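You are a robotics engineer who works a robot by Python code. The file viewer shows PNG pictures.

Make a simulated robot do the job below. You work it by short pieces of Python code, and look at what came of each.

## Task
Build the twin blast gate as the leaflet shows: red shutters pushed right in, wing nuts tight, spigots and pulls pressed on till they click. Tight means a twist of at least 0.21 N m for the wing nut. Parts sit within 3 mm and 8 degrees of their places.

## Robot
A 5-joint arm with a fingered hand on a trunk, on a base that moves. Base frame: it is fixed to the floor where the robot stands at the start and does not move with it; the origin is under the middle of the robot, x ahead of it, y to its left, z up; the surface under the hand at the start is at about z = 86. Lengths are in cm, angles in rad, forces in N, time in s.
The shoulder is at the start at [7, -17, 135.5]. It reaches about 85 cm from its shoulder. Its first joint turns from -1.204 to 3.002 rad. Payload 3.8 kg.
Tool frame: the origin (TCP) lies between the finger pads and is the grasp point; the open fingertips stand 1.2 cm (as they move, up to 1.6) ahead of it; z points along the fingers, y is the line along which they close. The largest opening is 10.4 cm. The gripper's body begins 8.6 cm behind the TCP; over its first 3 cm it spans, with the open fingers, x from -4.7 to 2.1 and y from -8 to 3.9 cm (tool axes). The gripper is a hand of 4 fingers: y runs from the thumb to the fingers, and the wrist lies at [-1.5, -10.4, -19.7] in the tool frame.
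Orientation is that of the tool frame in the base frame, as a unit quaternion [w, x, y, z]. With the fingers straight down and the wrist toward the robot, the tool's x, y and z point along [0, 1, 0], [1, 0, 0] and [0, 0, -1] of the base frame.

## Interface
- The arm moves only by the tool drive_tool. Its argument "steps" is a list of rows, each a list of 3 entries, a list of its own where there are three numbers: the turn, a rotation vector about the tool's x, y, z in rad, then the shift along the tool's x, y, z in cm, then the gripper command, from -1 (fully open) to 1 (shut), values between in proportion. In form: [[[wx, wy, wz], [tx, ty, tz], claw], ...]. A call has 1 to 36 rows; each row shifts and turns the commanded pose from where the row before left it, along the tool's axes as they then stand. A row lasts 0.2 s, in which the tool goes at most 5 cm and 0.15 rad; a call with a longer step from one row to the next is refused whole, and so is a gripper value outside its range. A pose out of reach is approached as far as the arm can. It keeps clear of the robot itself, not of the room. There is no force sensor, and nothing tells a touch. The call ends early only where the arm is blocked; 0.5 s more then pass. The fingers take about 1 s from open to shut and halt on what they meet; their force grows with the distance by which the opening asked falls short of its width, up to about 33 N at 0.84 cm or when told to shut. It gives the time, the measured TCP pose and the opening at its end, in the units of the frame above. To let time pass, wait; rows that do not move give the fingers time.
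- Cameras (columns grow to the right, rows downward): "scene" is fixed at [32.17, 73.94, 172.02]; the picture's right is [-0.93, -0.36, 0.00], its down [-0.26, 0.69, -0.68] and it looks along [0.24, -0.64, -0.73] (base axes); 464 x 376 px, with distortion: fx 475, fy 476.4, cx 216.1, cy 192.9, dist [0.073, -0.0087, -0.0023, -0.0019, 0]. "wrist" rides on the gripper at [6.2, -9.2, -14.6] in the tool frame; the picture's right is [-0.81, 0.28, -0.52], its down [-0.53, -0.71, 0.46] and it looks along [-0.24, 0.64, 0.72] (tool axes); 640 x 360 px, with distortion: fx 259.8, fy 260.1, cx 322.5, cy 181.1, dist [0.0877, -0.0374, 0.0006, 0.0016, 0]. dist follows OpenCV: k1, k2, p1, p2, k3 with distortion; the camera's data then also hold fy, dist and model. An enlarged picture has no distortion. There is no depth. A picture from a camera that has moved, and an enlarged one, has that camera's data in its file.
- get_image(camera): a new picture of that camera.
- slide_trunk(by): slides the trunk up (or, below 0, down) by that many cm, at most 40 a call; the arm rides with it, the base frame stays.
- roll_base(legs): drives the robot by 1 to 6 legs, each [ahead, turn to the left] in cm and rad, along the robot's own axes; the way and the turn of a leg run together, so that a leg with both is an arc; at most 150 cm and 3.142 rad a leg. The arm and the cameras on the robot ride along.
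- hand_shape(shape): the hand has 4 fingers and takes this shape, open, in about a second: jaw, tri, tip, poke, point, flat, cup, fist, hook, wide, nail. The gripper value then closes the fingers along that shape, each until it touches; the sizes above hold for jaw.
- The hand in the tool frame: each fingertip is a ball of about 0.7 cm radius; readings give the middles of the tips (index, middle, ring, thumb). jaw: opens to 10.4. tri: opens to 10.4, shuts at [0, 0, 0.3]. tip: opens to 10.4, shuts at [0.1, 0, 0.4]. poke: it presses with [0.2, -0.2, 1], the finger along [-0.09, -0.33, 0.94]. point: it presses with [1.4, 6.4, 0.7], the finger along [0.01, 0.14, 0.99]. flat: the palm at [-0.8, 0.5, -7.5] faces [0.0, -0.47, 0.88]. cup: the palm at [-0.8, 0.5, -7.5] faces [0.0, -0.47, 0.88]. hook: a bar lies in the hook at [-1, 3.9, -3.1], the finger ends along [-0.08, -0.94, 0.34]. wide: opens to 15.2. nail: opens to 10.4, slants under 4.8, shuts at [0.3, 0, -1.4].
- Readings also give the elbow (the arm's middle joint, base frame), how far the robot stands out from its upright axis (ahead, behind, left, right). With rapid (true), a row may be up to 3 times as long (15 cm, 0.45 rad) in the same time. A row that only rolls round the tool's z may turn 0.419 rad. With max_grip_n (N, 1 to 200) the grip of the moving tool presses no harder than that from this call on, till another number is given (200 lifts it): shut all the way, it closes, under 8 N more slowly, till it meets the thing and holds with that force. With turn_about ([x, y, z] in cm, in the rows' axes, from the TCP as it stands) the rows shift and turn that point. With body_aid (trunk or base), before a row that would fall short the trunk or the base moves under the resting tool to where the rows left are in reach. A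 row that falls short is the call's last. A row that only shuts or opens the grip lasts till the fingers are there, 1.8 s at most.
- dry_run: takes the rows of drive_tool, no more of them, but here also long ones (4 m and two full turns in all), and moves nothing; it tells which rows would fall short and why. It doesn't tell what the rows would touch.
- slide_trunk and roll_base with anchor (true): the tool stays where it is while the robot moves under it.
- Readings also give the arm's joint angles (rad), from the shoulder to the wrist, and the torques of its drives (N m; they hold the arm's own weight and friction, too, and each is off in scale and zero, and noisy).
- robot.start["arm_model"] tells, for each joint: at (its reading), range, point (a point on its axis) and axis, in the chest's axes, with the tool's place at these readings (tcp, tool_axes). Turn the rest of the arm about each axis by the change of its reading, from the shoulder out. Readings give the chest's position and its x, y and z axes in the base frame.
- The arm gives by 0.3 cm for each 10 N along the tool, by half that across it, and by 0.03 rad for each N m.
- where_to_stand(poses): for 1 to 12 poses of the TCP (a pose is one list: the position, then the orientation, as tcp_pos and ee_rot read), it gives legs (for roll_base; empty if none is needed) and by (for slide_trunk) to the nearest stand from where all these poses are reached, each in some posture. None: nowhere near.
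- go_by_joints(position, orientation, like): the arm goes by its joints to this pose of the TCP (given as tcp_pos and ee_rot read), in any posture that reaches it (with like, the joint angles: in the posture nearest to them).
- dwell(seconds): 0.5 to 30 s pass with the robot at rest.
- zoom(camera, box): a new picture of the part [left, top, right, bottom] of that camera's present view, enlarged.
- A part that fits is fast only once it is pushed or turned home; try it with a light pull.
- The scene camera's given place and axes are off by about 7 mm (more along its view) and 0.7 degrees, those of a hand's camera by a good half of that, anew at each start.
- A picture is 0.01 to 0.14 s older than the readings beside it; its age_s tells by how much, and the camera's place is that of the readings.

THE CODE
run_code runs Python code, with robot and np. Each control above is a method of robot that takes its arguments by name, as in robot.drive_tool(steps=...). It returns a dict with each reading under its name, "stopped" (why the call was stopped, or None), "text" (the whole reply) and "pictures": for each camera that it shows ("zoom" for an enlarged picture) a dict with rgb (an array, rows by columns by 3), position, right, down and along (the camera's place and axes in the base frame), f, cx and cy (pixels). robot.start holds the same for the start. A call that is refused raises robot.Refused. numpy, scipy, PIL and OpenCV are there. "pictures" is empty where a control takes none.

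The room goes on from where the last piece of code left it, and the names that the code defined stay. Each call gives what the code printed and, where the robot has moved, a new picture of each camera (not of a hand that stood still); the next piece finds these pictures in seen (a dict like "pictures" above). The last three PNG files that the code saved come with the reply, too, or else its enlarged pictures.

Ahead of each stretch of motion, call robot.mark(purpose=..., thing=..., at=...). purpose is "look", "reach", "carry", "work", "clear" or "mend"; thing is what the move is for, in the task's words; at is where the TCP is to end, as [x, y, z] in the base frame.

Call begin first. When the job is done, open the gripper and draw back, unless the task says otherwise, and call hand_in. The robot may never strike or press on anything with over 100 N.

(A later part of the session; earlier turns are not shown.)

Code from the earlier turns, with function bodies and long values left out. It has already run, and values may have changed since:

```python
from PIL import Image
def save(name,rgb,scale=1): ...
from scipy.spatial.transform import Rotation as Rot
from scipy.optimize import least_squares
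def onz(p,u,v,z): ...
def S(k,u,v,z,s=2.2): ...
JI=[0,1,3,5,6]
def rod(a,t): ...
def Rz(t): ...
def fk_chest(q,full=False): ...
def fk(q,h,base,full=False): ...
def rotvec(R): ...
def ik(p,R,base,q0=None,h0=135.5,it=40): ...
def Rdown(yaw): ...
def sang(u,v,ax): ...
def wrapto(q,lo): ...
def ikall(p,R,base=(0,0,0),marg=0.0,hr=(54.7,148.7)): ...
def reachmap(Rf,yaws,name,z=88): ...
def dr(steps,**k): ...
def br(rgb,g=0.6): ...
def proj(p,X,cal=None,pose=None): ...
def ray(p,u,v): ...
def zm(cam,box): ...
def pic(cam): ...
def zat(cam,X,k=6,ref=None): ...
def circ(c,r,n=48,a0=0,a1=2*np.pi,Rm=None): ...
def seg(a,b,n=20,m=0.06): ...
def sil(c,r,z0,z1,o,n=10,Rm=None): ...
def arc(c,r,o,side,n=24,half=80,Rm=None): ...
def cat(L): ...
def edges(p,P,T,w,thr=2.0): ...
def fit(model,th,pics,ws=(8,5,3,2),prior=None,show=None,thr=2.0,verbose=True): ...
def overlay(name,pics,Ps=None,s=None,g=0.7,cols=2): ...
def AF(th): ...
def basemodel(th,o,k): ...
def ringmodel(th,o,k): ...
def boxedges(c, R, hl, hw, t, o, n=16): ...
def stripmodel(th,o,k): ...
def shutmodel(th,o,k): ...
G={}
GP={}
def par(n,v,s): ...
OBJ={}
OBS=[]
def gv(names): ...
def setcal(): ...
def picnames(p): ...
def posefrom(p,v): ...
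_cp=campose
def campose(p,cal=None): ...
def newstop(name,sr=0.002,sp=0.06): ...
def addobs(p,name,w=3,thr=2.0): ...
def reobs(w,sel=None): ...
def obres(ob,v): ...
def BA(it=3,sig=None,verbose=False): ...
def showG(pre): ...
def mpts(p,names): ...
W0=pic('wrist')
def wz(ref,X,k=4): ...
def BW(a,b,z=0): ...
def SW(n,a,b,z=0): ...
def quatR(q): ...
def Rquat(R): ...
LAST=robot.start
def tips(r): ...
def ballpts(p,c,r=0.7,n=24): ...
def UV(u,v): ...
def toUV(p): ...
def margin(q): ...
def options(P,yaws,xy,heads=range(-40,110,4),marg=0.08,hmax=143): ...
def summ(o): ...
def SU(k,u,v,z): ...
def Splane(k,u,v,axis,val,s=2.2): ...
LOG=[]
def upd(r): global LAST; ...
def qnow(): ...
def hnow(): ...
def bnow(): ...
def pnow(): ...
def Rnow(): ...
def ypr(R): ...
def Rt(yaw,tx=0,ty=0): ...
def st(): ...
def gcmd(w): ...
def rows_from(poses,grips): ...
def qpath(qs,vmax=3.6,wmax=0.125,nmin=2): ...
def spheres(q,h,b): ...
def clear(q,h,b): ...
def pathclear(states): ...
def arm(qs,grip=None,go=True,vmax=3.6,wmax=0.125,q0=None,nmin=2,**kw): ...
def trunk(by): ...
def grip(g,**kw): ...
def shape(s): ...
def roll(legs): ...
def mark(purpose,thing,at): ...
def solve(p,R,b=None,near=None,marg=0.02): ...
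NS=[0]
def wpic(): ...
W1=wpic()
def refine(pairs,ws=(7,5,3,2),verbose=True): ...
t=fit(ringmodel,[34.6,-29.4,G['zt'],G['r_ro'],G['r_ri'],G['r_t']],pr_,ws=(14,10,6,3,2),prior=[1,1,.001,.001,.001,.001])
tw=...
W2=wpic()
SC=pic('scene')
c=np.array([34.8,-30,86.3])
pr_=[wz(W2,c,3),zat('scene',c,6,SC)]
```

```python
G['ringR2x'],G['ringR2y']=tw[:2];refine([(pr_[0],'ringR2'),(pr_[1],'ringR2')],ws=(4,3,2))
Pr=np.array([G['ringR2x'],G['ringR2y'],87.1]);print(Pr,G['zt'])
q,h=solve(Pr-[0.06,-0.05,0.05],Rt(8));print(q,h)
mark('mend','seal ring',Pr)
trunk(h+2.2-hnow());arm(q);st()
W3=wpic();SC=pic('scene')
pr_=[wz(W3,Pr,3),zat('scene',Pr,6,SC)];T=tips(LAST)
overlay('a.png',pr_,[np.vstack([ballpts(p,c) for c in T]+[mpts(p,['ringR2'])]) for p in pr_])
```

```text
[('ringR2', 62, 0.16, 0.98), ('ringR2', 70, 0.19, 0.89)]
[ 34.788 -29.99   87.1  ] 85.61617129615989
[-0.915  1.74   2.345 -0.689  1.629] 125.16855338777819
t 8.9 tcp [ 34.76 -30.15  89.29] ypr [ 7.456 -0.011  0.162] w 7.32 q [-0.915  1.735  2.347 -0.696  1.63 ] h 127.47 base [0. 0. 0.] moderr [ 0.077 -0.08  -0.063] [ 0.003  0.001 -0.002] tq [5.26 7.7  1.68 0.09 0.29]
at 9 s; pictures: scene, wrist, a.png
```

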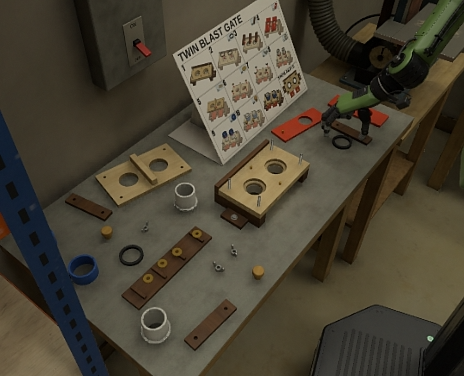

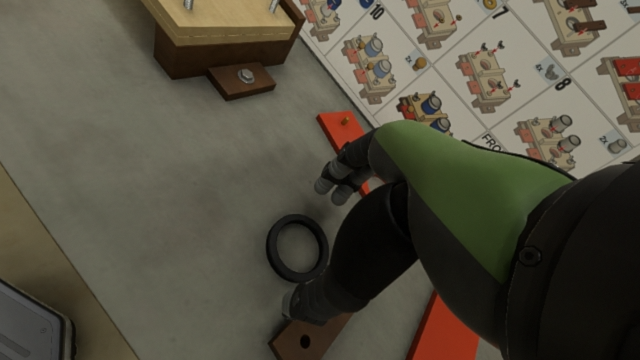

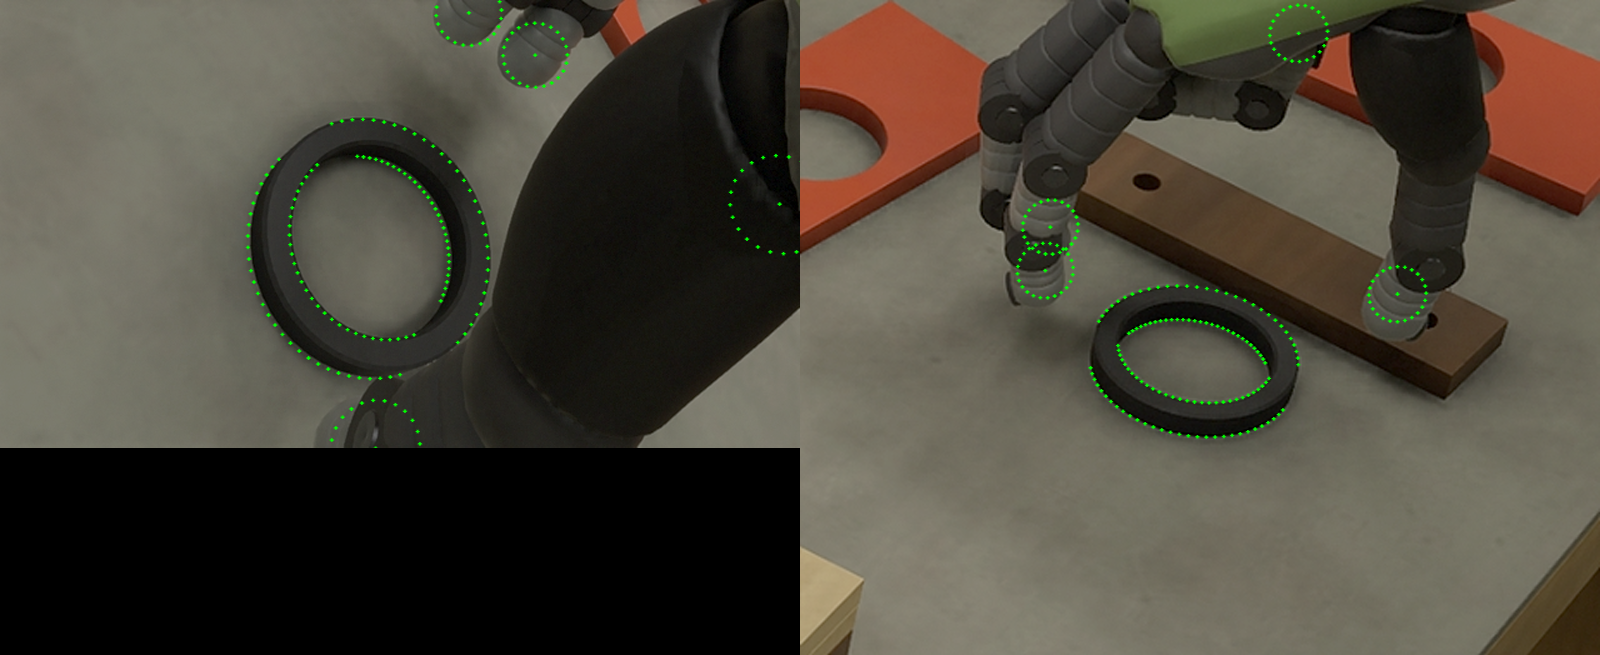

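```python
refine([(pr_[0],'ringR2'),(wz(W3,SW('shutA',-6,0),4),'shutA'),(wz(W3,SW('stripR',-4,0),4),'stripR'),(wz(W3,BW(0,-9),3),'base')],ws=(6,4,3,2));showG(['c','zt','bz'])
trunk(87.0-pnow()[2]);st();print(LAST['fingertips'])
W3=wpic();SC=pic('scene')
pr_=[wz(W3,Pr,3),zat('scene',Pr,6,SC)];T=tips(LAST)
overlay('a.png',pr_,[np.vstack([ballpts(p,c) for c in T]+[mpts(p,['ringR2'])]) for p in pr_])
```

```text
[('ringR2', 116, 0.13, 1.0), ('shutA', 63, 0.13, 0.97), ('stripR', 53, 0.23, 1.0), ('base', 37, 0.2, 0.92)]
cs0=-0.0014(0.0006) cw0=-0.0014(0.0018) cs1=-0.0004(0.0019) cw1=0.0066(0.0018) cs2=-0.0012(0.0021) cw2=0.0039(0.0022) cs3=0.5344(0.3069) cw3=0.0487(0.1289) cs4=0.2100(0.2015) cw4=-0.3564(0.1251) cs5=0.1289(0.4127) cw5=-0.0654(0.1753) zt=85.6346(0.2269) bz=90.6266(0.2242)
t 9.8 tcp [ 34.77 -30.05  87.25] ypr [ 7.703 -0.248  0.065] w 7.3 q [-0.911  1.742  2.353 -0.702  1.635] h 125.05 base [-0.12  -0.01  -0.006] moderr [ 0.065 -0.108  0.074] [0.003 0.001 0.001] tq [4.57 6.44 1.67 0.31 0.2 ]
[[0.96, 4.32, 0.43], [-0.94, 4.41, 0.25], [-2.45, -0.72, -5.52], [-0.03, -4.51, 0.28]]
at 10 s; pictures: scene, wrist, a.png
```

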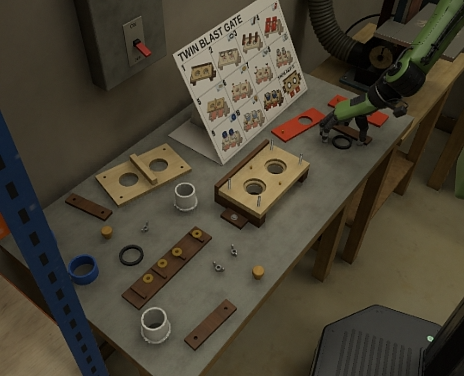

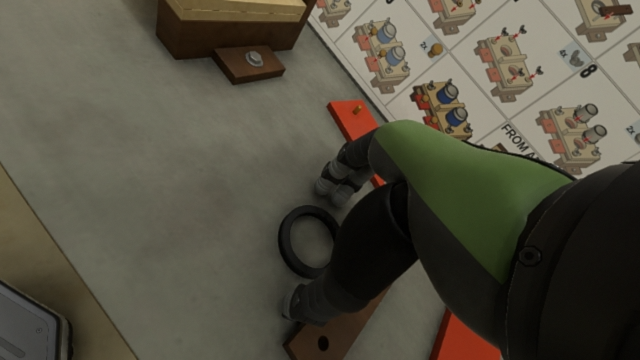

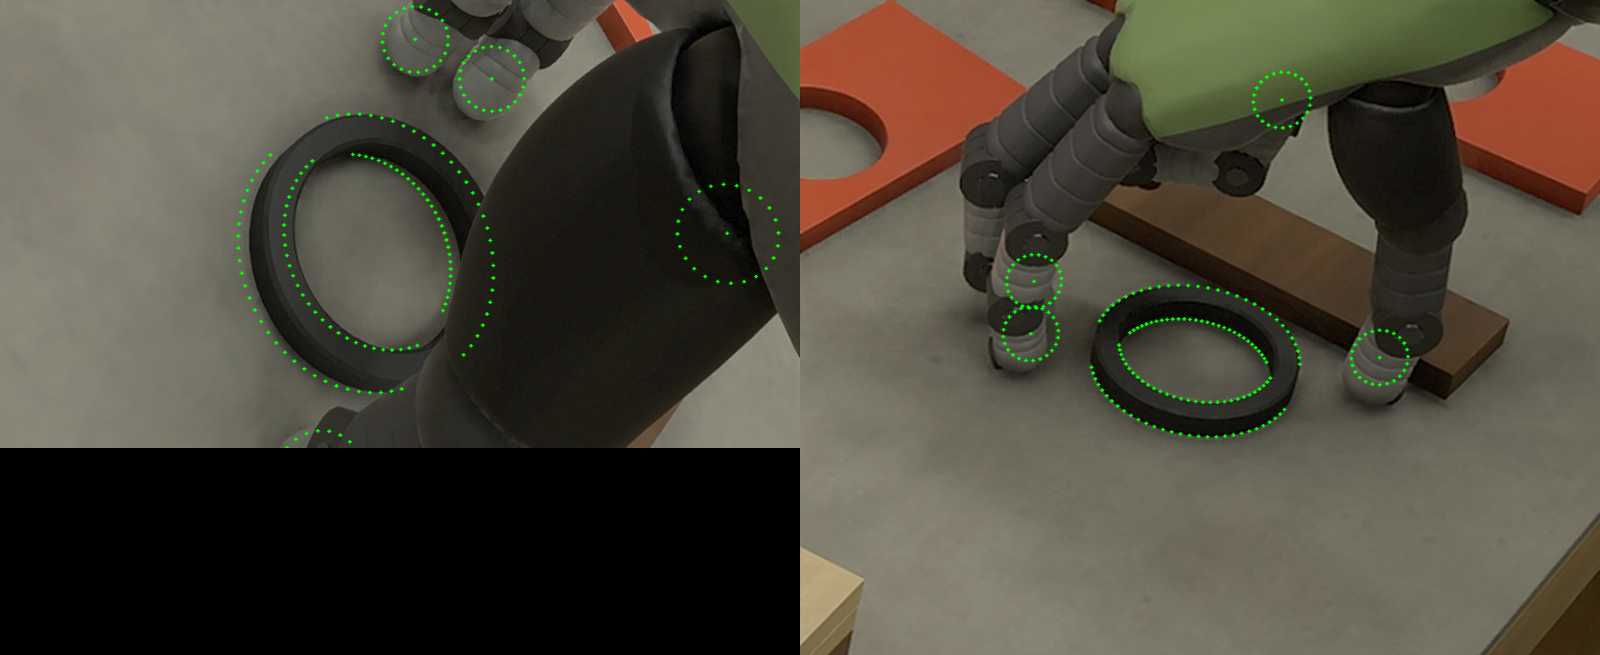

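```python
s=W3['stop']
refine([(pr_[0],'ringR2'),(wz(W3,SW('shutA',-6,0),4),'shutA'),(wz(W3,SW('stripR',-4,0),4),'stripR'),(wz(W3,BW(0,-9),3),'base')],ws=(10,7,4,3,2))
for k in range(NS[0]+1): print(k,gv(['st%d_%d'%(k,i) for i in range(6)])*[1000,1000,1000,1,1,1])
def jac():
    p,R,pts,axs=fk(qnow(),hnow(),bnow(),True);return np.vstack([np.cross(axs,p-pts).T,axs.T])
print(jac())
for r in LOG: print(r['time_s'],r['tcp_pos'],r['ee_rot'],r['robot x, y, heading'],r['chest position'],r['trunk travel left (down, up)'],r['elbow'])
```

```text
[('ringR2', 99, 0.13, 0.97), ('shutA', 61, 0.14, 0.98), ('stripR', 69, 0.14, 1.0), ('base', 16, 0.07, 1.0)]
0 [-0.311 -0.673  0.415  0.051 -0.037 -0.011]
1 [-0.588 -0.671 -1.667 -0.015  0.055  0.008]
2 [ 1.329 -1.26  -0.127  0.016 -0.023  0.038]
3 [-0.386 -0.243 -0.015  0.007 -0.044  0.041]
4 [-0.062  1.258 -0.539  0.01  -0.05  -0.012]
5 [ 1.08   1.053  0.953 -0.053  0.104 -0.054]
[[ 37.888  10.262 -19.014  -5.073   0.714]
 [  0.002  -1.23   43.396  21.519   3.659]
 [ 27.838   7.963  12.271   0.469   0.901]
 [ -0.     -0.613   0.779   0.779   0.6  ]
 [ -1.      0.      0.17    0.17    0.079]
 [  0.      0.79    0.604   0.604  -0.796]]
0.0 [49.96, -32.36, 102.93] [-0.001, 0.707, 0.707, 0.0] [0.06, 0.28, 0.001] [-0.04, -0.09, 135.53] [-80.8, 13.2] [28.85, -39.88, 148.2]
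0.9 [49.95, -32.36, 102.93] [-0.001, 0.707, 0.707, 0.0] [0.06, 0.28, 0.001] [-0.05, -0.09, 135.53] [-80.8, 13.2] [28.85, -39.88, 148.2]
3.2 [33.23, -23.24, 99.59] [0.0, 0.342, 0.94, 0.001] [0.06, 0.28, 0.001] [-0.06, -0.11, 135.53] [-80.8, 13.2] [18.6, -48.39, 141.05]
5.2 [33.32, -23.37, 87.39] [0.0, 0.341, 0.94, 0.002] [0.06, 0.28, 0.001] [-0.03, 0.09, 123.28] [-68.5, 25.5] [18.88, -48.54, 128.81]
5.8 [33.33, -23.4, 87.35] [0.0, 0.341, 0.94, 0.001] [0.06, 0.28, 0.001] [0.0, 0.08, 123.27] [-68.5, 25.5] [19.05, -48.4, 128.63]
6.9 [33.3, -23.46, 91.38] [0.0, 0.341, 0.94, 0.001] [0.06, 0.28, 0.001] [0.05, -0.06, 127.36] [-72.6, 21.4] [18.84, -48.27, 132.76]
8.9 [34.76, -30.15, 89.29] [-0.001, 0.66, 0.752, 0.001] [0.06, 0.28, 0.001] [0.0, 0.0, 127.47] [-72.6, 21.4] [13.16, -50.37, 128.21]
9.8 [34.77, -30.05, 87.25] [0.001, 0.658, 0.753, 0.002] [0.06, 0.28, 0.001] [-0.12, -0.01, 125.05] [-70.3, 23.7] [13.25, -50.66, 126.0]
at 10 s; pictures: 100_zoom.png, 101_zoom.png, 102_zoom.png
```

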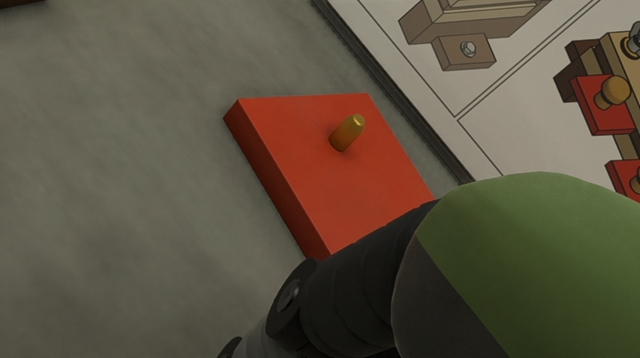

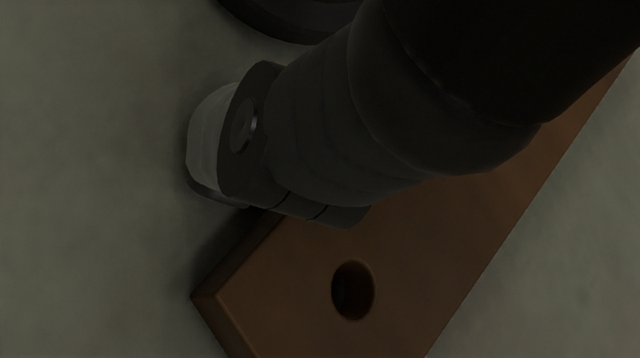

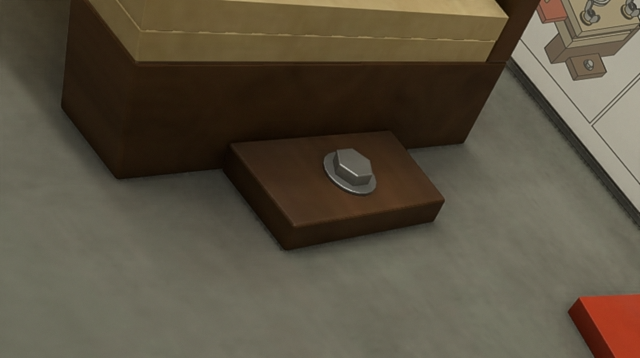

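```python
grip(1,max_grip_n=8);st();print(LAST['fingertips'])
Pp=BW(0,-G['b_hb'],1.4)
mark('carry','seal ring',Pp)
trunk(10);st();print(LAST['fingertips'])
W4=wpic();SC=pic('scene');X=pnow()-[0,0,1]
pr_=[wz(W4,X,3),zat('scene',X,6,SC)];T=tips(LAST)
overlay('a.png',pr_,[np.vstack([ballpts(p,c) for c in T]) for p in pr_])
```

```text
t 10.4 tcp [ 34.79 -30.01  87.28] ypr [ 7.704 -0.237 -0.097] w 6.15 q [-0.911  1.744  2.353 -0.7    1.637] h 125.06 base [-0.13  -0.02   0.006] moderr [ 0.077 -0.113  0.076] [-0.001 -0.    -0.   ] tq [3.46 6.67 1.17 0.17 0.25]
[[0.95, 3.37, 0.38], [-0.96, 4.11, 0.45], [-2.45, -0.72, -5.52], [0.05, -3.84, 0.26]]
t 12.2 tcp [ 34.79 -30.16  96.81] ypr [7.542 0.162 0.011] w 1.62 q [-0.918  1.742  2.346 -0.693  1.637] h 134.96 base [ 0.04 -0.06  0.  ] moderr [ 0.1   -0.068 -0.002] [-0.001  0.    -0.001] tq [ 6.26  7.48  2.31 -0.07  0.29]
[[0.91, 0.69, 0.44], [-0.75, 1.74, 0.46], [-2.45, -0.72, -5.52], [0.02, -1.88, 0.29]]
at 13 s; pictures: scene, wrist, a.png
```

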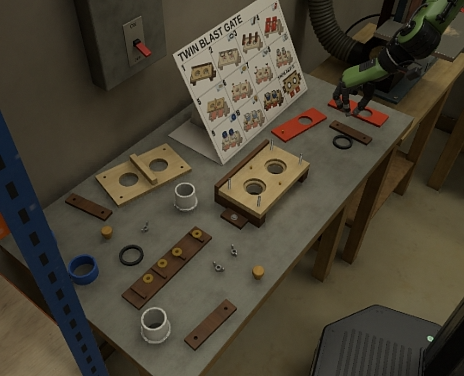

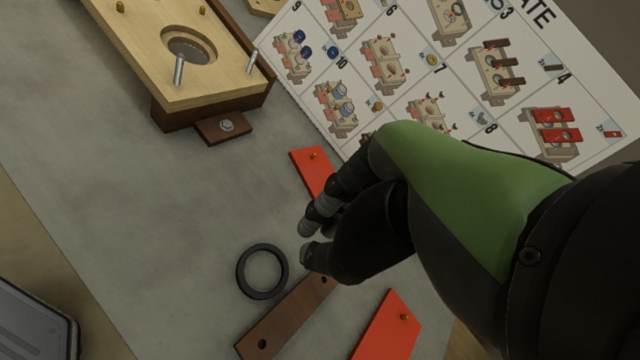

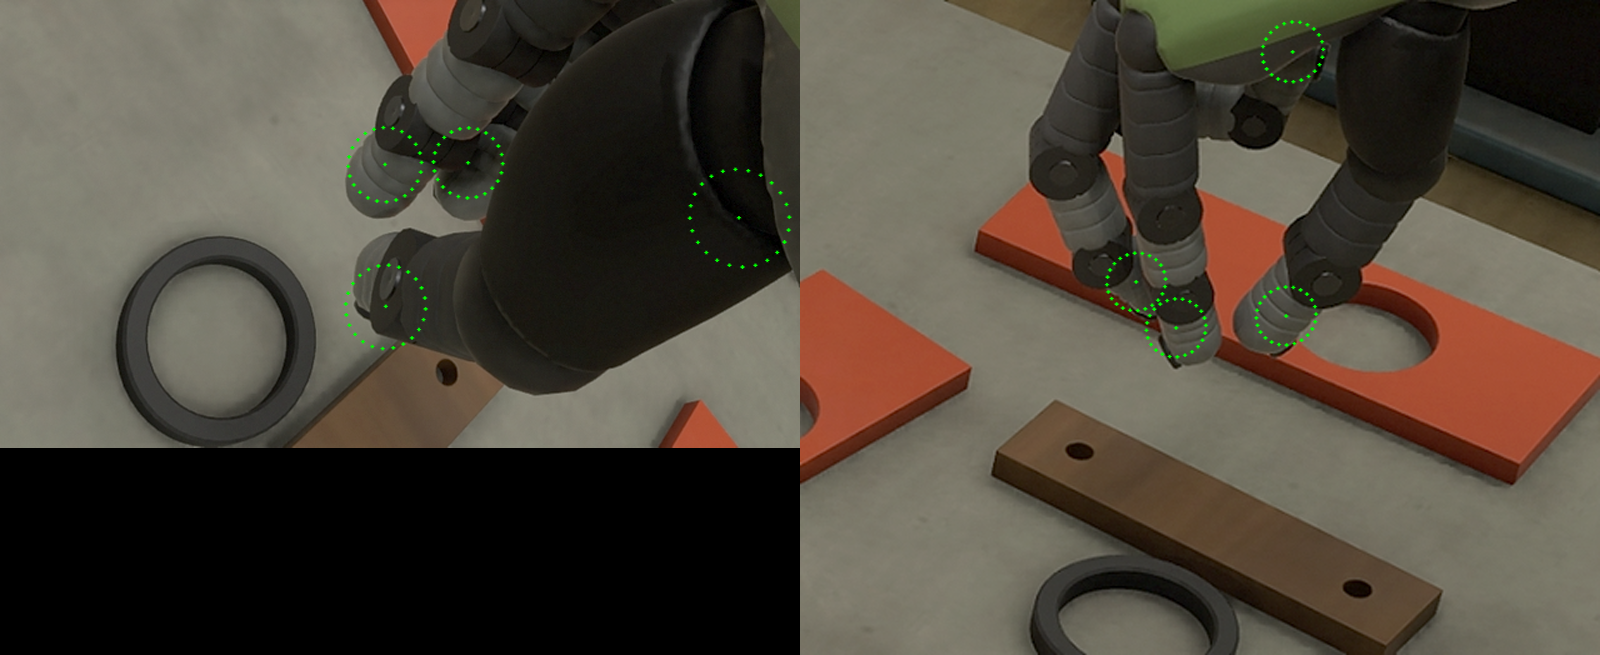

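```python
GP['zt']=(85.88,0.1)
refine([(wz(W4,Pr,4),'ringR2'),(wz(W4,SW('stripR',0,0),3),'stripR'),(wz(W4,BW(0,-6),2.5),'base')],ws=(8,5,3,2));showG(['c','zt','bz','ringR2'])
def vpose(W):
    v=gv(['st%s_%d'%(W['stop'],i) for i in range(6)]);return W['tcp']+v[3:],Rot.from_rotvec(v[:3]).as_matrix()@Rnow()
print(vpose(W4)[0],vpose(W3)[0])
mark('mend','seal ring',Pr)
grip(gcmd(6.8))
trunk(vpose(W3)[0][2]+0.2-vpose(W4)[0][2]);st();print(LAST['fingertips'])
grip(1,max_grip_n=14);st();print(LAST['fingertips'])
W5=wpic();SC=pic('scene');X=pnow()-[0,0,1]
pr_=[wz(W5,X,3),zat('scene',X,6,SC)];T=tips(LAST)
overlay('a.png',pr_,[np.vstack([ballpts(p,c) for c in T]) for p in pr_])
```

```text
[('ringR2', 91, 1.12, 0.66), ('stripR', 134, 0.19, 0.93), ('base', 210, 0.35, 0.97)]
cs0=-0.0015(0.0005) cw0=-0.0000(0.0017) cs1=-0.0011(0.0019) cw1=0.0052(0.0016) cs2=-0.0023(0.0020) cw2=0.0024(0.0021) cs3=0.7913(0.2838) cw3=0.1164(0.0754) cs4=0.0498(0.1347) cw4=-0.3236(0.0836) cs5=0.2021(0.3627) cw5=-0.2367(0.0936) zt=85.8417(0.0939) bz=90.8221(0.0941) ringR2x=34.7010(0.0647) ringR2y=-30.0964(0.0681)
[ 34.748 -30.123  96.772] [ 34.73  -29.959  87.202]
t 15.2 tcp [ 34.91 -29.98  87.7 ] ypr [7.704 0.075 0.086] w 6.8 q [-0.916  1.747  2.349 -0.696  1.641] h 125.59 base [-0.05  0.09  0.  ] moderr [ 0.221 -0.113  0.124] [0.001 0.    0.001] tq [5.39 6.85 1.67 0.11 0.2 ]
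[[0.93, 4.1, 0.46], [-0.79, 4.15, 0.39], [-2.45, -0.72, -5.52], [-0.06, -4.17, 0.27]]
t 16.7 tcp [ 34.85 -30.01  87.75] ypr [ 7.704 -0.086  0.075] w 4.09 q [-0.916  1.745  2.347 -0.696  1.639] h 125.59 base [-0.04  0.06  0.  ] moderr [ 0.135 -0.021  0.216] [ 0.002 -0.002  0.002] tq [ 4.92  7.18  2.05 -0.01  0.27]
[[0.82, 2.57, 0.39], [-0.89, 2.52, 0.4], [-2.49, -0.68, -5.55], [-0.02, -3.12, 0.26]]
at 17 s; pictures: scene, wrist, a.png
```

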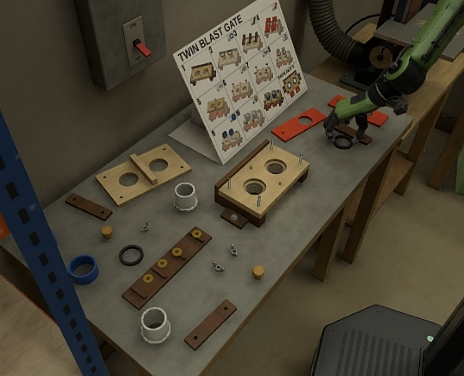

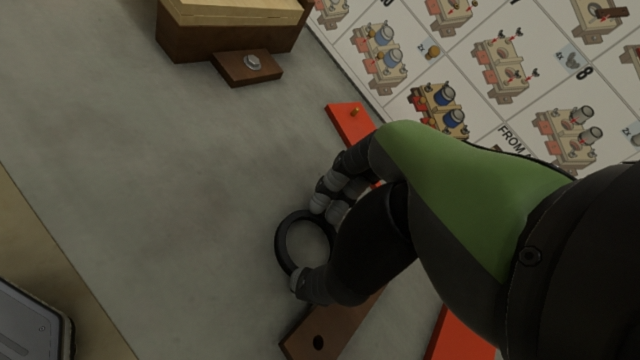

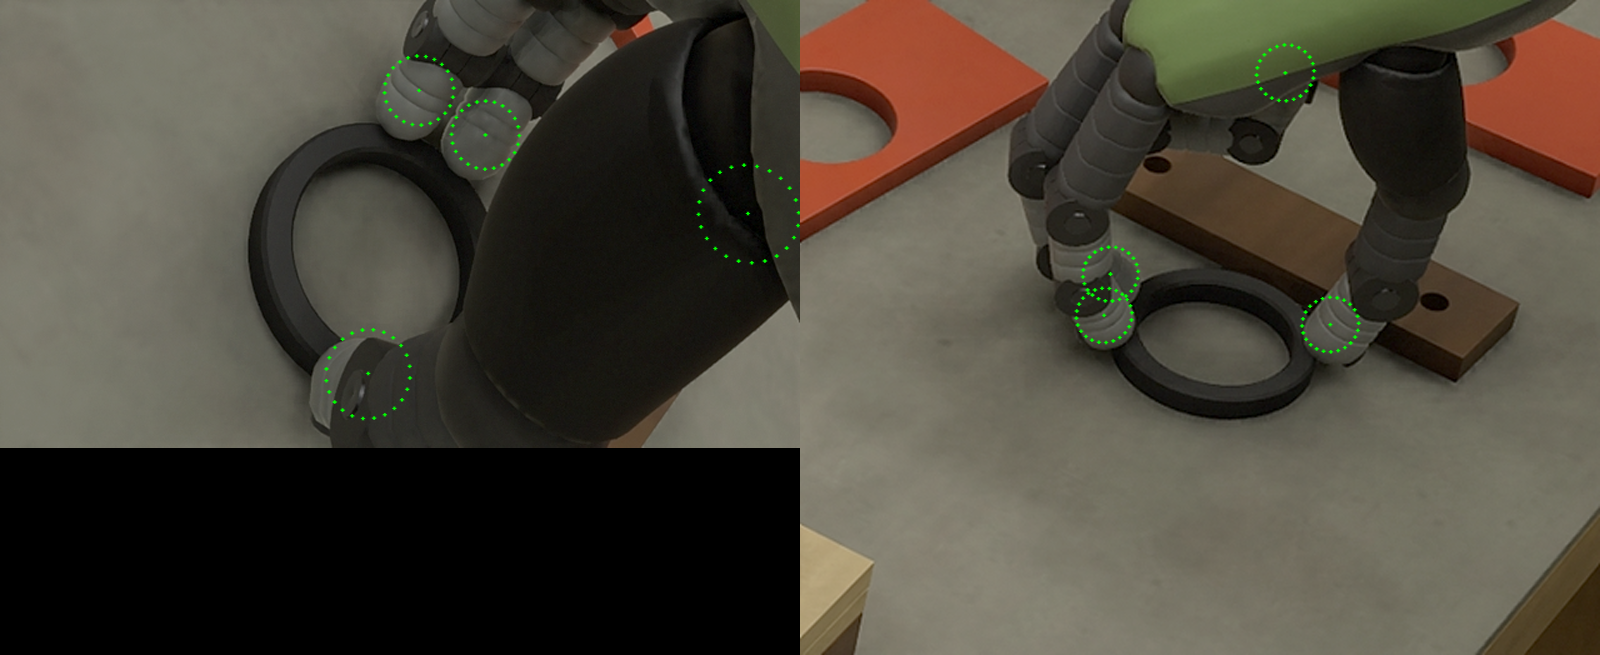

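```python
OBS[:]=[o for o in OBS if not(o['name']=='ringR2' and o['p'].get('stop')==W4['stop'])];BA(3)
refine([(wz(W5,SW('shutA',-6,0),4),'shutA'),(wz(W5,SW('stripR',-4,0),4),'stripR'),(wz(W5,BW(0,-9),3),'base')],ws=(10,7,4,3,2))
showG(['c','zt','bz','ringR2']);print(vpose(W4)[0],vpose(W3)[0],vpose(W5)[0])
ps=[wz(W5,T[0],6),wz(W5,T[3],6),zat('scene',X,6,SC)]
save('a.png',br(ps[0]['rgb'],0.45),2);save('b.png',br(ps[1]['rgb'],0.45),2)
save('c.png',br(ps[2]['rgb'][110:280,130:350],0.45),5.5)
```

```text
[('shutA', 64, 0.15, 0.98), ('stripR', 84, 0.18, 1.0), ('base', 20, 0.13, 1.0)]
cs0=-0.0014(0.0005) cw0=-0.0004(0.0016) cs1=-0.0011(0.0019) cw1=0.0053(0.0016) cs2=-0.0022(0.0020) cw2=0.0029(0.0020) cs3=0.7487(0.2790) cw3=0.1403(0.0739) cs4=0.0593(0.1327) cw4=-0.3423(0.0802) cs5=0.1452(0.3509) cw5=-0.2350(0.0913) zt=85.8376(0.0938) bz=90.8211(0.0940) ringR2x=34.7317(0.0627) ringR2y=-30.0923(0.0660)
[ 34.707 -30.116  96.753] [ 34.736 -29.942  87.197] [ 34.866 -30.067  87.793]
at 17 s; pictures: a.png, b.png, c.png
```

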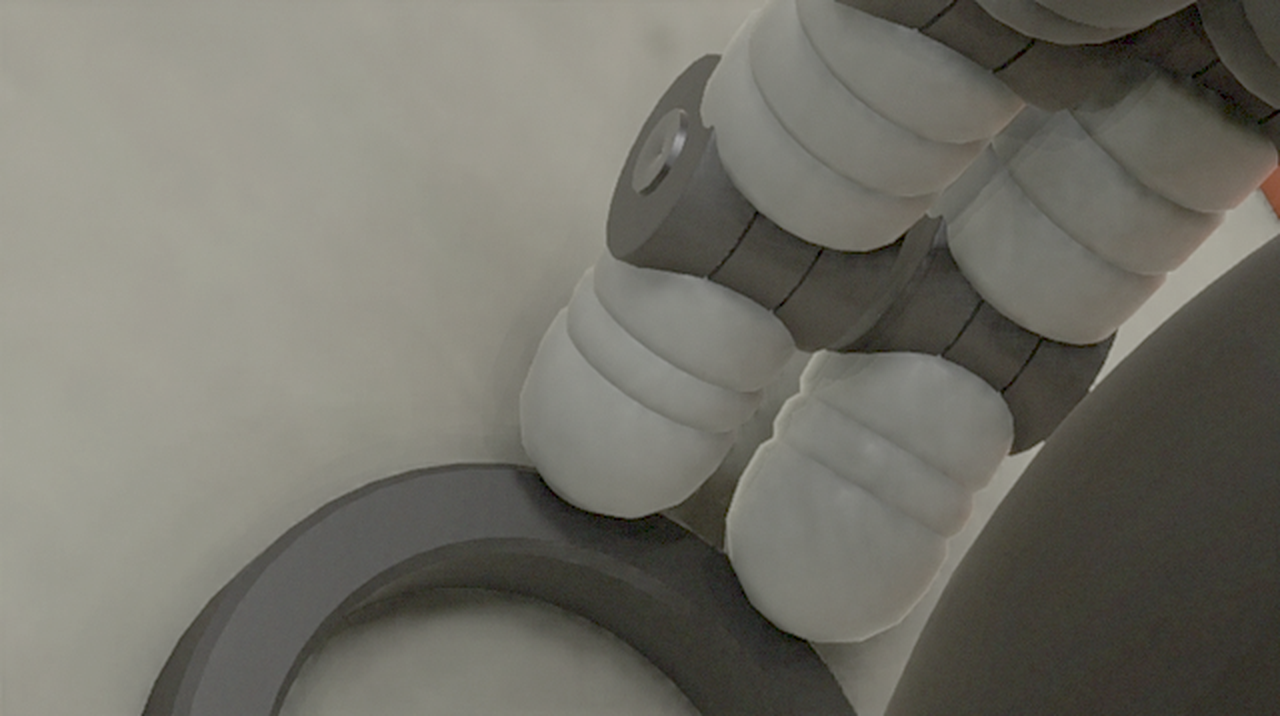

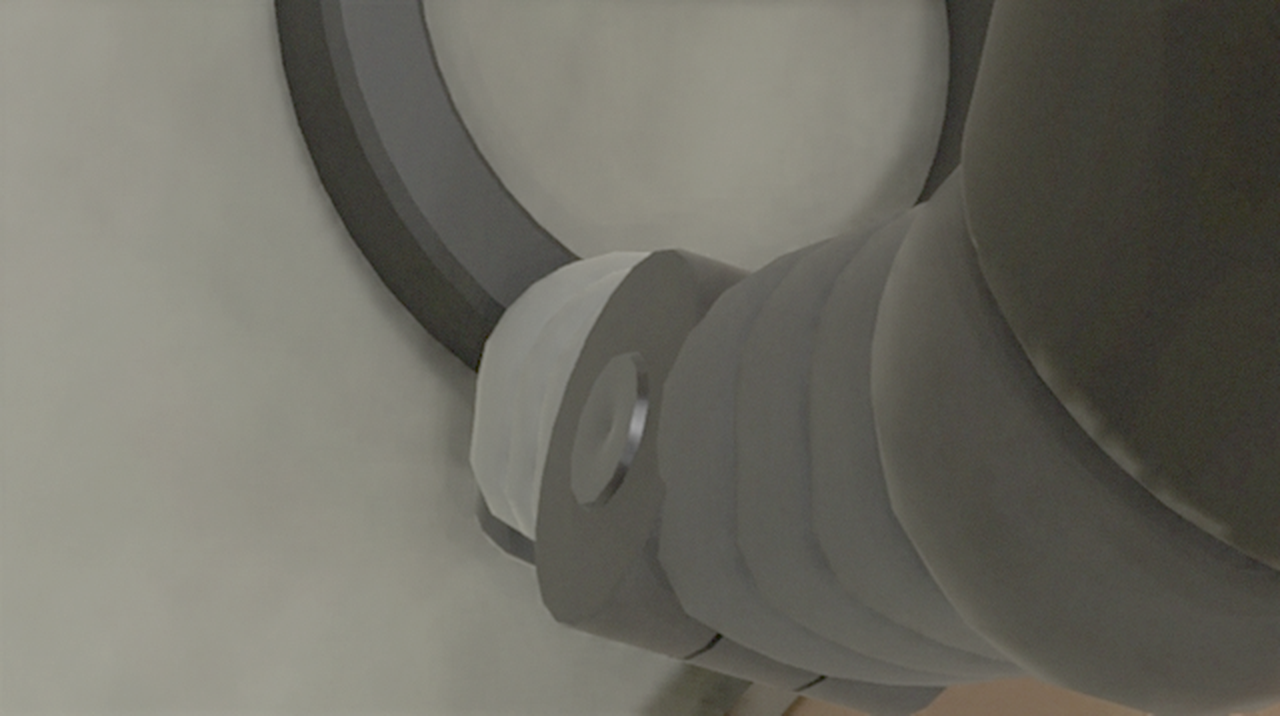

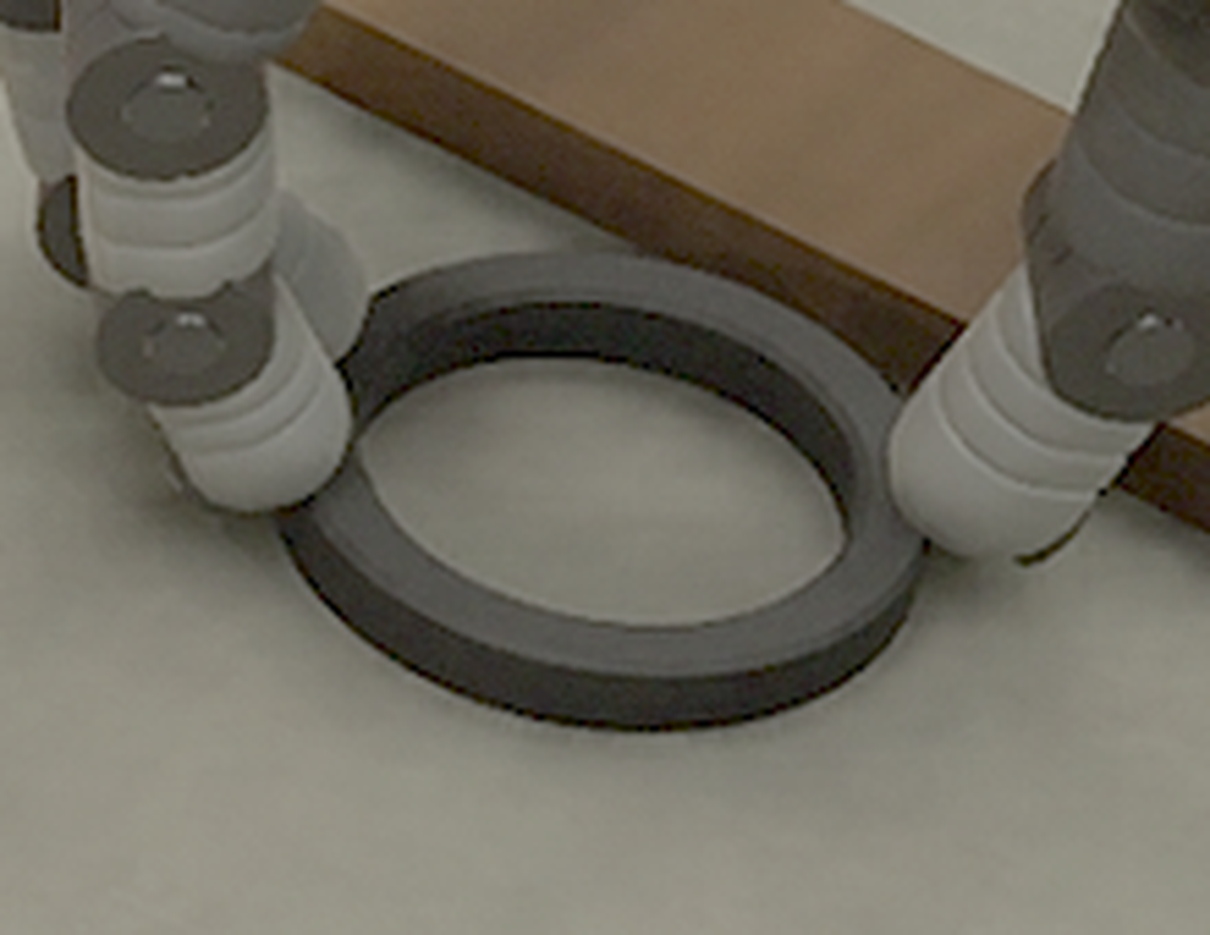

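```python
def tri(rays):
    A=sum(np.eye(3)-np.outer(d,d) for o,d in rays);b=sum((np.eye(3)-np.outer(d,d))@o for o,d in rays);X=np.linalg.solve(A,b)
    return X,[round(float(np.linalg.norm(np.cross(X-o,d))),3) for o,d in rays]
pv,Rv=vpose(W5)
for nm,(k,u,v),(us,vs) in [('index',(0,628,410),(266,426)),('middle',(0,835,533),(283,292)),('thumb',(1,622,405),(985,462))]:
    X_,e=tri([ray(ps[k],u/2-.25,v/2-.25),ray(ps[2],(us+.5)/5.5-.5+130,(vs+.5)/5.5-.5+110)])
    print(nm,X_,e,'above table',X_[2]-G['zt'],'tool',Rv.T@(X_-pv))
    o,Rc=campose(ps[k]);print('  r',(107 if k==0 else 150)/2/ps[k]['f']*((X_-o)@Rc[:,2]))
print(LAST['fingertips'])
```

```text
index [ 37.176 -29.033  87.002] [0.01, 0.01] above table 1.1643001425407817 tool [0.717 2.426 0.796]
  r 0.6940008806259703
middle [ 37.381 -30.653  87.074] [0.011, 0.011] above table 1.2360009727606354 tool [-0.916  2.414  0.721]
  r 0.7058213622407087
thumb [ 31.657 -30.578  87.108] [0.031, 0.031] above table 1.2706479650042155 tool [-0.081 -3.25   0.68 ]
  r 0.7947792461085139
[[0.82, 2.57, 0.39], [-0.89, 2.52, 0.4], [-2.49, -0.68, -5.55], [-0.02, -3.12, 0.26]]
at 17 s; pictures: none, as the robot has not moved
```

```python
for r in LOG[5:]:
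    q=np.array(r['joint angles'])[JI];hh=135.5-80.8-r['trunk travel left (down, up)'][0]
    print(r['time_s'],r['tcp_pos'],r['chest position'][2],round(hh,2),'z-h',round(r['tcp_pos'][2]-hh,2),'fk',fk_chest(q)[0],q,np.array(r['joint torques'])[JI])
```

```text
6.9 [33.3, -23.46, 91.38] 127.36 127.3 z-h -35.92 fk [ 33.277 -23.354 -36.002] [-0.906  1.955  2.327 -0.232  1.244] [7.93 7.01 2.02 0.19 0.31]
8.9 [34.76, -30.15, 89.29] 127.47 127.3 z-h -38.01 fk [ 34.683 -30.07  -38.117] [-0.915  1.735  2.347 -0.696  1.63 ] [5.26 7.7  1.68 0.09 0.29]
9.8 [34.77, -30.05, 87.25] 125.05 125.0 z-h -37.75 fk [ 34.828 -29.929 -37.874] [-0.911  1.742  2.353 -0.702  1.635] [4.57 6.44 1.67 0.31 0.2 ]
10.4 [34.79, -30.01, 87.28] 125.06 125.0 z-h -37.72 fk [ 34.84  -29.881 -37.856] [-0.911  1.744  2.353 -0.7    1.637] [3.46 6.67 1.17 0.17 0.25]
12.2 [34.79, -30.16, 96.81] 134.96 135.0 z-h -38.19 fk [ 34.65  -30.032 -38.148] [-0.918  1.742  2.346 -0.693  1.637] [ 6.26  7.48  2.31 -0.07  0.29]
13.6 [34.82, -30.12, 96.86] 134.96 135.0 z-h -38.14 fk [ 34.747 -30.034 -38.077] [-0.916  1.744  2.346 -0.693  1.637] [5.71 7.1  2.   0.   0.25]
15.2 [34.91, -29.98, 87.7] 125.59 125.6 z-h -37.9 fk [ 34.739 -29.957 -38.014] [-0.916  1.747  2.349 -0.696  1.641] [5.39 6.85 1.67 0.11 0.2 ]
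16.7 [34.85, -30.01, 87.75] 125.59 125.6 z-h -37.85 fk [ 34.755 -30.049 -38.056] [-0.916  1.745  2.347 -0.696  1.639] [ 4.92  7.18  2.05 -0.01  0.27]
at 17 s; pictures: none, as the robot has not moved
```

```python
lib4=r'''
from PIL import ImageDraw
PALM=[(640,160),(575,178),(520,152),(462,137),(425,119),(392,119),(371,132),(366,160),(375,180),(350,200),(333,230),(326,265),(345,305),(400,275),(420,258),(445,305),(490,345),(500,360),(640,360)]
def handmask(p,W):
    H,Wd=p['rgb'].shape[:2];m=Image.new('L',(Wd,H),255);d=ImageDraw.Draw(m);o=campose(W)[0]
    P=[]
    for a,b in zip(PALM,PALM[1:]+PALM[:1]):
        for t in np.linspace(0,1,4,endpoint=False):
            o_,r_=ray(W,a[0]+t*(b[0]-a[0]),a[1]+t*(b[1]-a[1]));P.append(o_+10*r_)
    d.polygon([tuple(x) for x in proj(p,np.array(P))],fill=0)
    pv,Rv=vpose(W);ft=np.array(W['ft'])
    for i,base in enumerate([(1,4,-5),(-1,4.5,-5),(-3,4,-5),(0,-4,-5)]):
        if ft[i][2]<-3: continue
        tip=ft[i]+[0,0,0.35];mid=np.array([tip[0],tip[1]+np.sign(base[1])*np.clip(0.25*(6-abs(tip[1])),0,2),tip[2]-2.0])
        for a,b,r0,r1 in((tip,mid,0.85,1.05),(mid,np.array(base,float),1.05,1.4)):
            for t in np.linspace(0,1,8):
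                d.polygon([tuple(x) for x in proj(p,ballpts(p,pv+Rv@(a+t*(b-a)),r0+t*(r1-r0)+(0.1 if i==3 else 0),12)[:-1])],fill=0)
    return np.array(m.filter(__import__('PIL.ImageFilter',fromlist=['x']).MinFilter(7)))>0
def wpic():
    p=pic('wrist');key=(tuple(LAST['tcp_pos']),tuple(LAST['ee_rot']),LAST['time_s'])
    if getattr(wpic,'key',None)!=key:
        NS[0]+=1;newstop(str(NS[0]),0.002,0.09);wpic.key=key
    p['stop']=str(NS[0]);p['tcp']=pnow();p['ft']=LAST['fingertips']
    # tool orientation from the 4-digit camera axes
    Rc=_cp(p,np.zeros(6))[1];p['Rtool']=Rc@RCT.T
    return p
def vpose(W):
    v=gv(['st%s_%d'%(W['stop'],i) for i in range(6)]);return W['tcp']+v[3:],Rot.from_rotvec(v[:3]).as_matrix()@W['Rtool']
def wz(ref,X,k=4):
    p=zat('wrist',X,k,ref);p['stop']=ref['stop'];p['tcp']=ref['tcp']
    if 'ft' in ref: p['mask']=handmask(p,ref)
    return p
def wzfit(W,P,kmax=5):
    """zoom that frames the visible ones of the points P"""
    o,R=campose(W);P=P[((P-o)@R[:,2])>0.35*np.linalg.norm(P-o,axis=1)]
    if len(P)<8: return None
    if 'mask' not in W: W['mask']=handmask(W,W)
    uv=proj(W,P);ok=(uv[:,0]>4)&(uv[:,0]<636)&(uv[:,1]>4)&(uv[:,1]<356);uv=uv[ok]
    uv=uv[W['mask'][uv[:,1].astype(int),uv[:,0].astype(int)]]
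    if len(uv)<10: return None
    lo,hi=uv.min(0)-6,uv.max(0)+6;k=float(np.clip(min(640/(hi[0]-lo[0]),360/(hi[1]-lo[1])),1.5,kmax));c=(lo+hi)/2
    o,d=ray(W,*c);return wz(W,o+20*d,k)
def locate(objs,W=None,keep=False,show=None,ws=(9,5,3,2),verbose=True):
    W=W or wpic();obs=[]
    for n in objs:
        p=wzfit(W,mpts(W,[n]))
        if p is not None: obs.append(dict(p=p,name=n))
    sn=['st%s_%d'%(W['stop'],i) for i in range(6)];s0=np.array([GP[n][1] for n in sn]);cal=gv(['cw%d'%i for i in range(6)])
    for w in ws:
        for ob in obs:
            m,names=OBJ[ob['name']];ob['P'],T=m(gv(names),campose(ob['p'])[0],0);ob['E'],ob['nn'],ob['ok']=edges(ob['p'],ob['P'],T,w)
        def res(v): return np.concatenate([np.sum((proj(ob['p'],ob['P'],pose=posefrom(ob['p'],np.r_[cal,v]))-ob['E'])*ob['nn'],1)[ob['ok']] for ob in obs])
        sg=max(0.5,w/4)
        def rr(v):
            r=res(v)/sg;return np.r_[0.5*np.sign(r)*np.sqrt(np.log1p(r*r)),v/s0]
        s=least_squares(rr,gv(sn),x_scale=s0,max_nfev=20)
        for n,v in zip(sn,s.x): G[n]=v
    r=res(s.x);p,R=vpose(W)
    if verbose: print('vis',p,ypr(R),'adj',s.x*[1e3,1e3,1e3,1,1,1],'n',[(ob['name'],int(ob['ok'].sum())) for ob in obs],'med %.2f inl %.2f'%(np.median(np.abs(r)),np.mean(np.abs(r)<1.5)))
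    if keep: OBS.extend([ob for ob in obs if ob['ok'].sum()>8])
    if show: overlay(show,[ob['p'] for ob in obs],[ob['P'][ob['ok']] for ob in obs])
    locate.W=W
    return p,R
'''
open('lib4.py','w').write(lib4)
RCT=np.mean([quatR(r['ee_rot']).T@_cp(w,np.zeros(6))[1] for r,w in[(robot.start,W0),(LOG[2],W1),(LOG[4],W2),(LOG[7],W3),(LOG[9],W4),(LOG[12],W5)]],0);U,_,Vt=np.linalg.svd(RCT);RCT=U@Vt;print(RCT.T)
exec(lib4)
grip(gcmd(6.6));trunk(-0.3);st()
pv,Rv=locate(['stripR','shutA','base'],show='a.png');print(pv[2]-G['zt'])
```

```text
[[-0.81   0.275 -0.518]
 [-0.534 -0.713  0.455]
 [-0.244  0.645  0.724]]
t 18.5 tcp [ 34.78 -30.07  87.16] ypr [7.704 0.151 0.173] w 6.62 q [-0.916  1.742  2.344 -0.689  1.635] h 125.47 base [-0.   -0.02  0.  ] moderr [ 0.038 -0.01  -0.193] [ 0.001  0.002 -0.001] tq [5.21 6.7  1.78 0.12 0.18]
vis [ 34.776 -30.103  87.155] [7.734 0.111 0.282] adj [ 0.349  0.889  0.961 -0.004 -0.033 -0.005] n [('stripR', 68), ('shutA', 56)] med 0.15 inl 0.98
1.3173048439945774
at 18 s; pictures: scene, wrist, a.png
```

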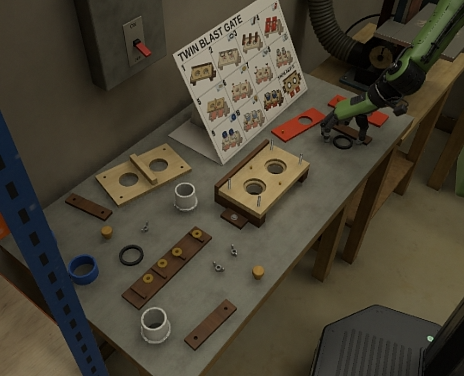

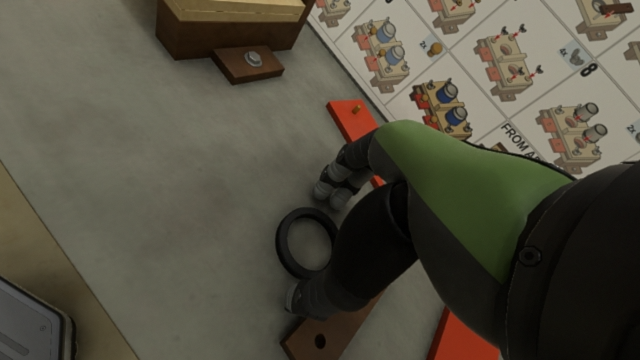

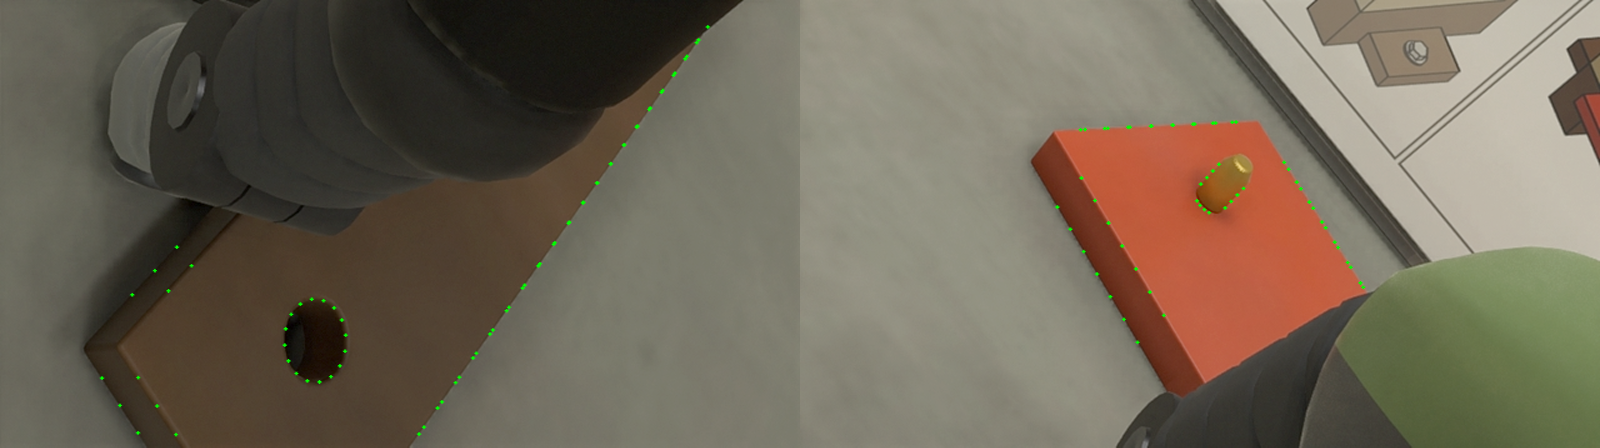

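```python
print(LAST['fingertips'],LAST['trunk travel left (down, up)'])
grip(1,max_grip_n=14);st();print(LAST['fingertips'])
W5=wpic();SC=pic('scene');X=pnow()-[0,0,1]
pr_=[wz(W5,X,3),zat('scene',X,6,SC)];T=tips(LAST)
overlay('a.png',pr_)
```

```text
[[0.83, 4.01, 0.41], [-0.77, 4.0, 0.38], [-2.52, -0.74, -5.46], [-0.03, -4.17, 0.33]] [-70.6, 23.4]
t 19.8 tcp [ 34.77 -30.07  87.18] ypr [7.704 0.162 0.011] w 4.39 q [-0.916  1.742  2.344 -0.689  1.637] h 125.48 base [-0.02 -0.    0.  ] moderr [ 0.046 -0.037 -0.185] [-0.003  0.002  0.   ] tq [5.25 7.56 2.11 0.02 0.29]
[[0.75, 2.74, 0.36], [-0.94, 2.74, 0.43], [-2.48, -0.74, -5.55], [0.0, -3.22, 0.26]]
at 20 s; pictures: scene, wrist, a.png
```

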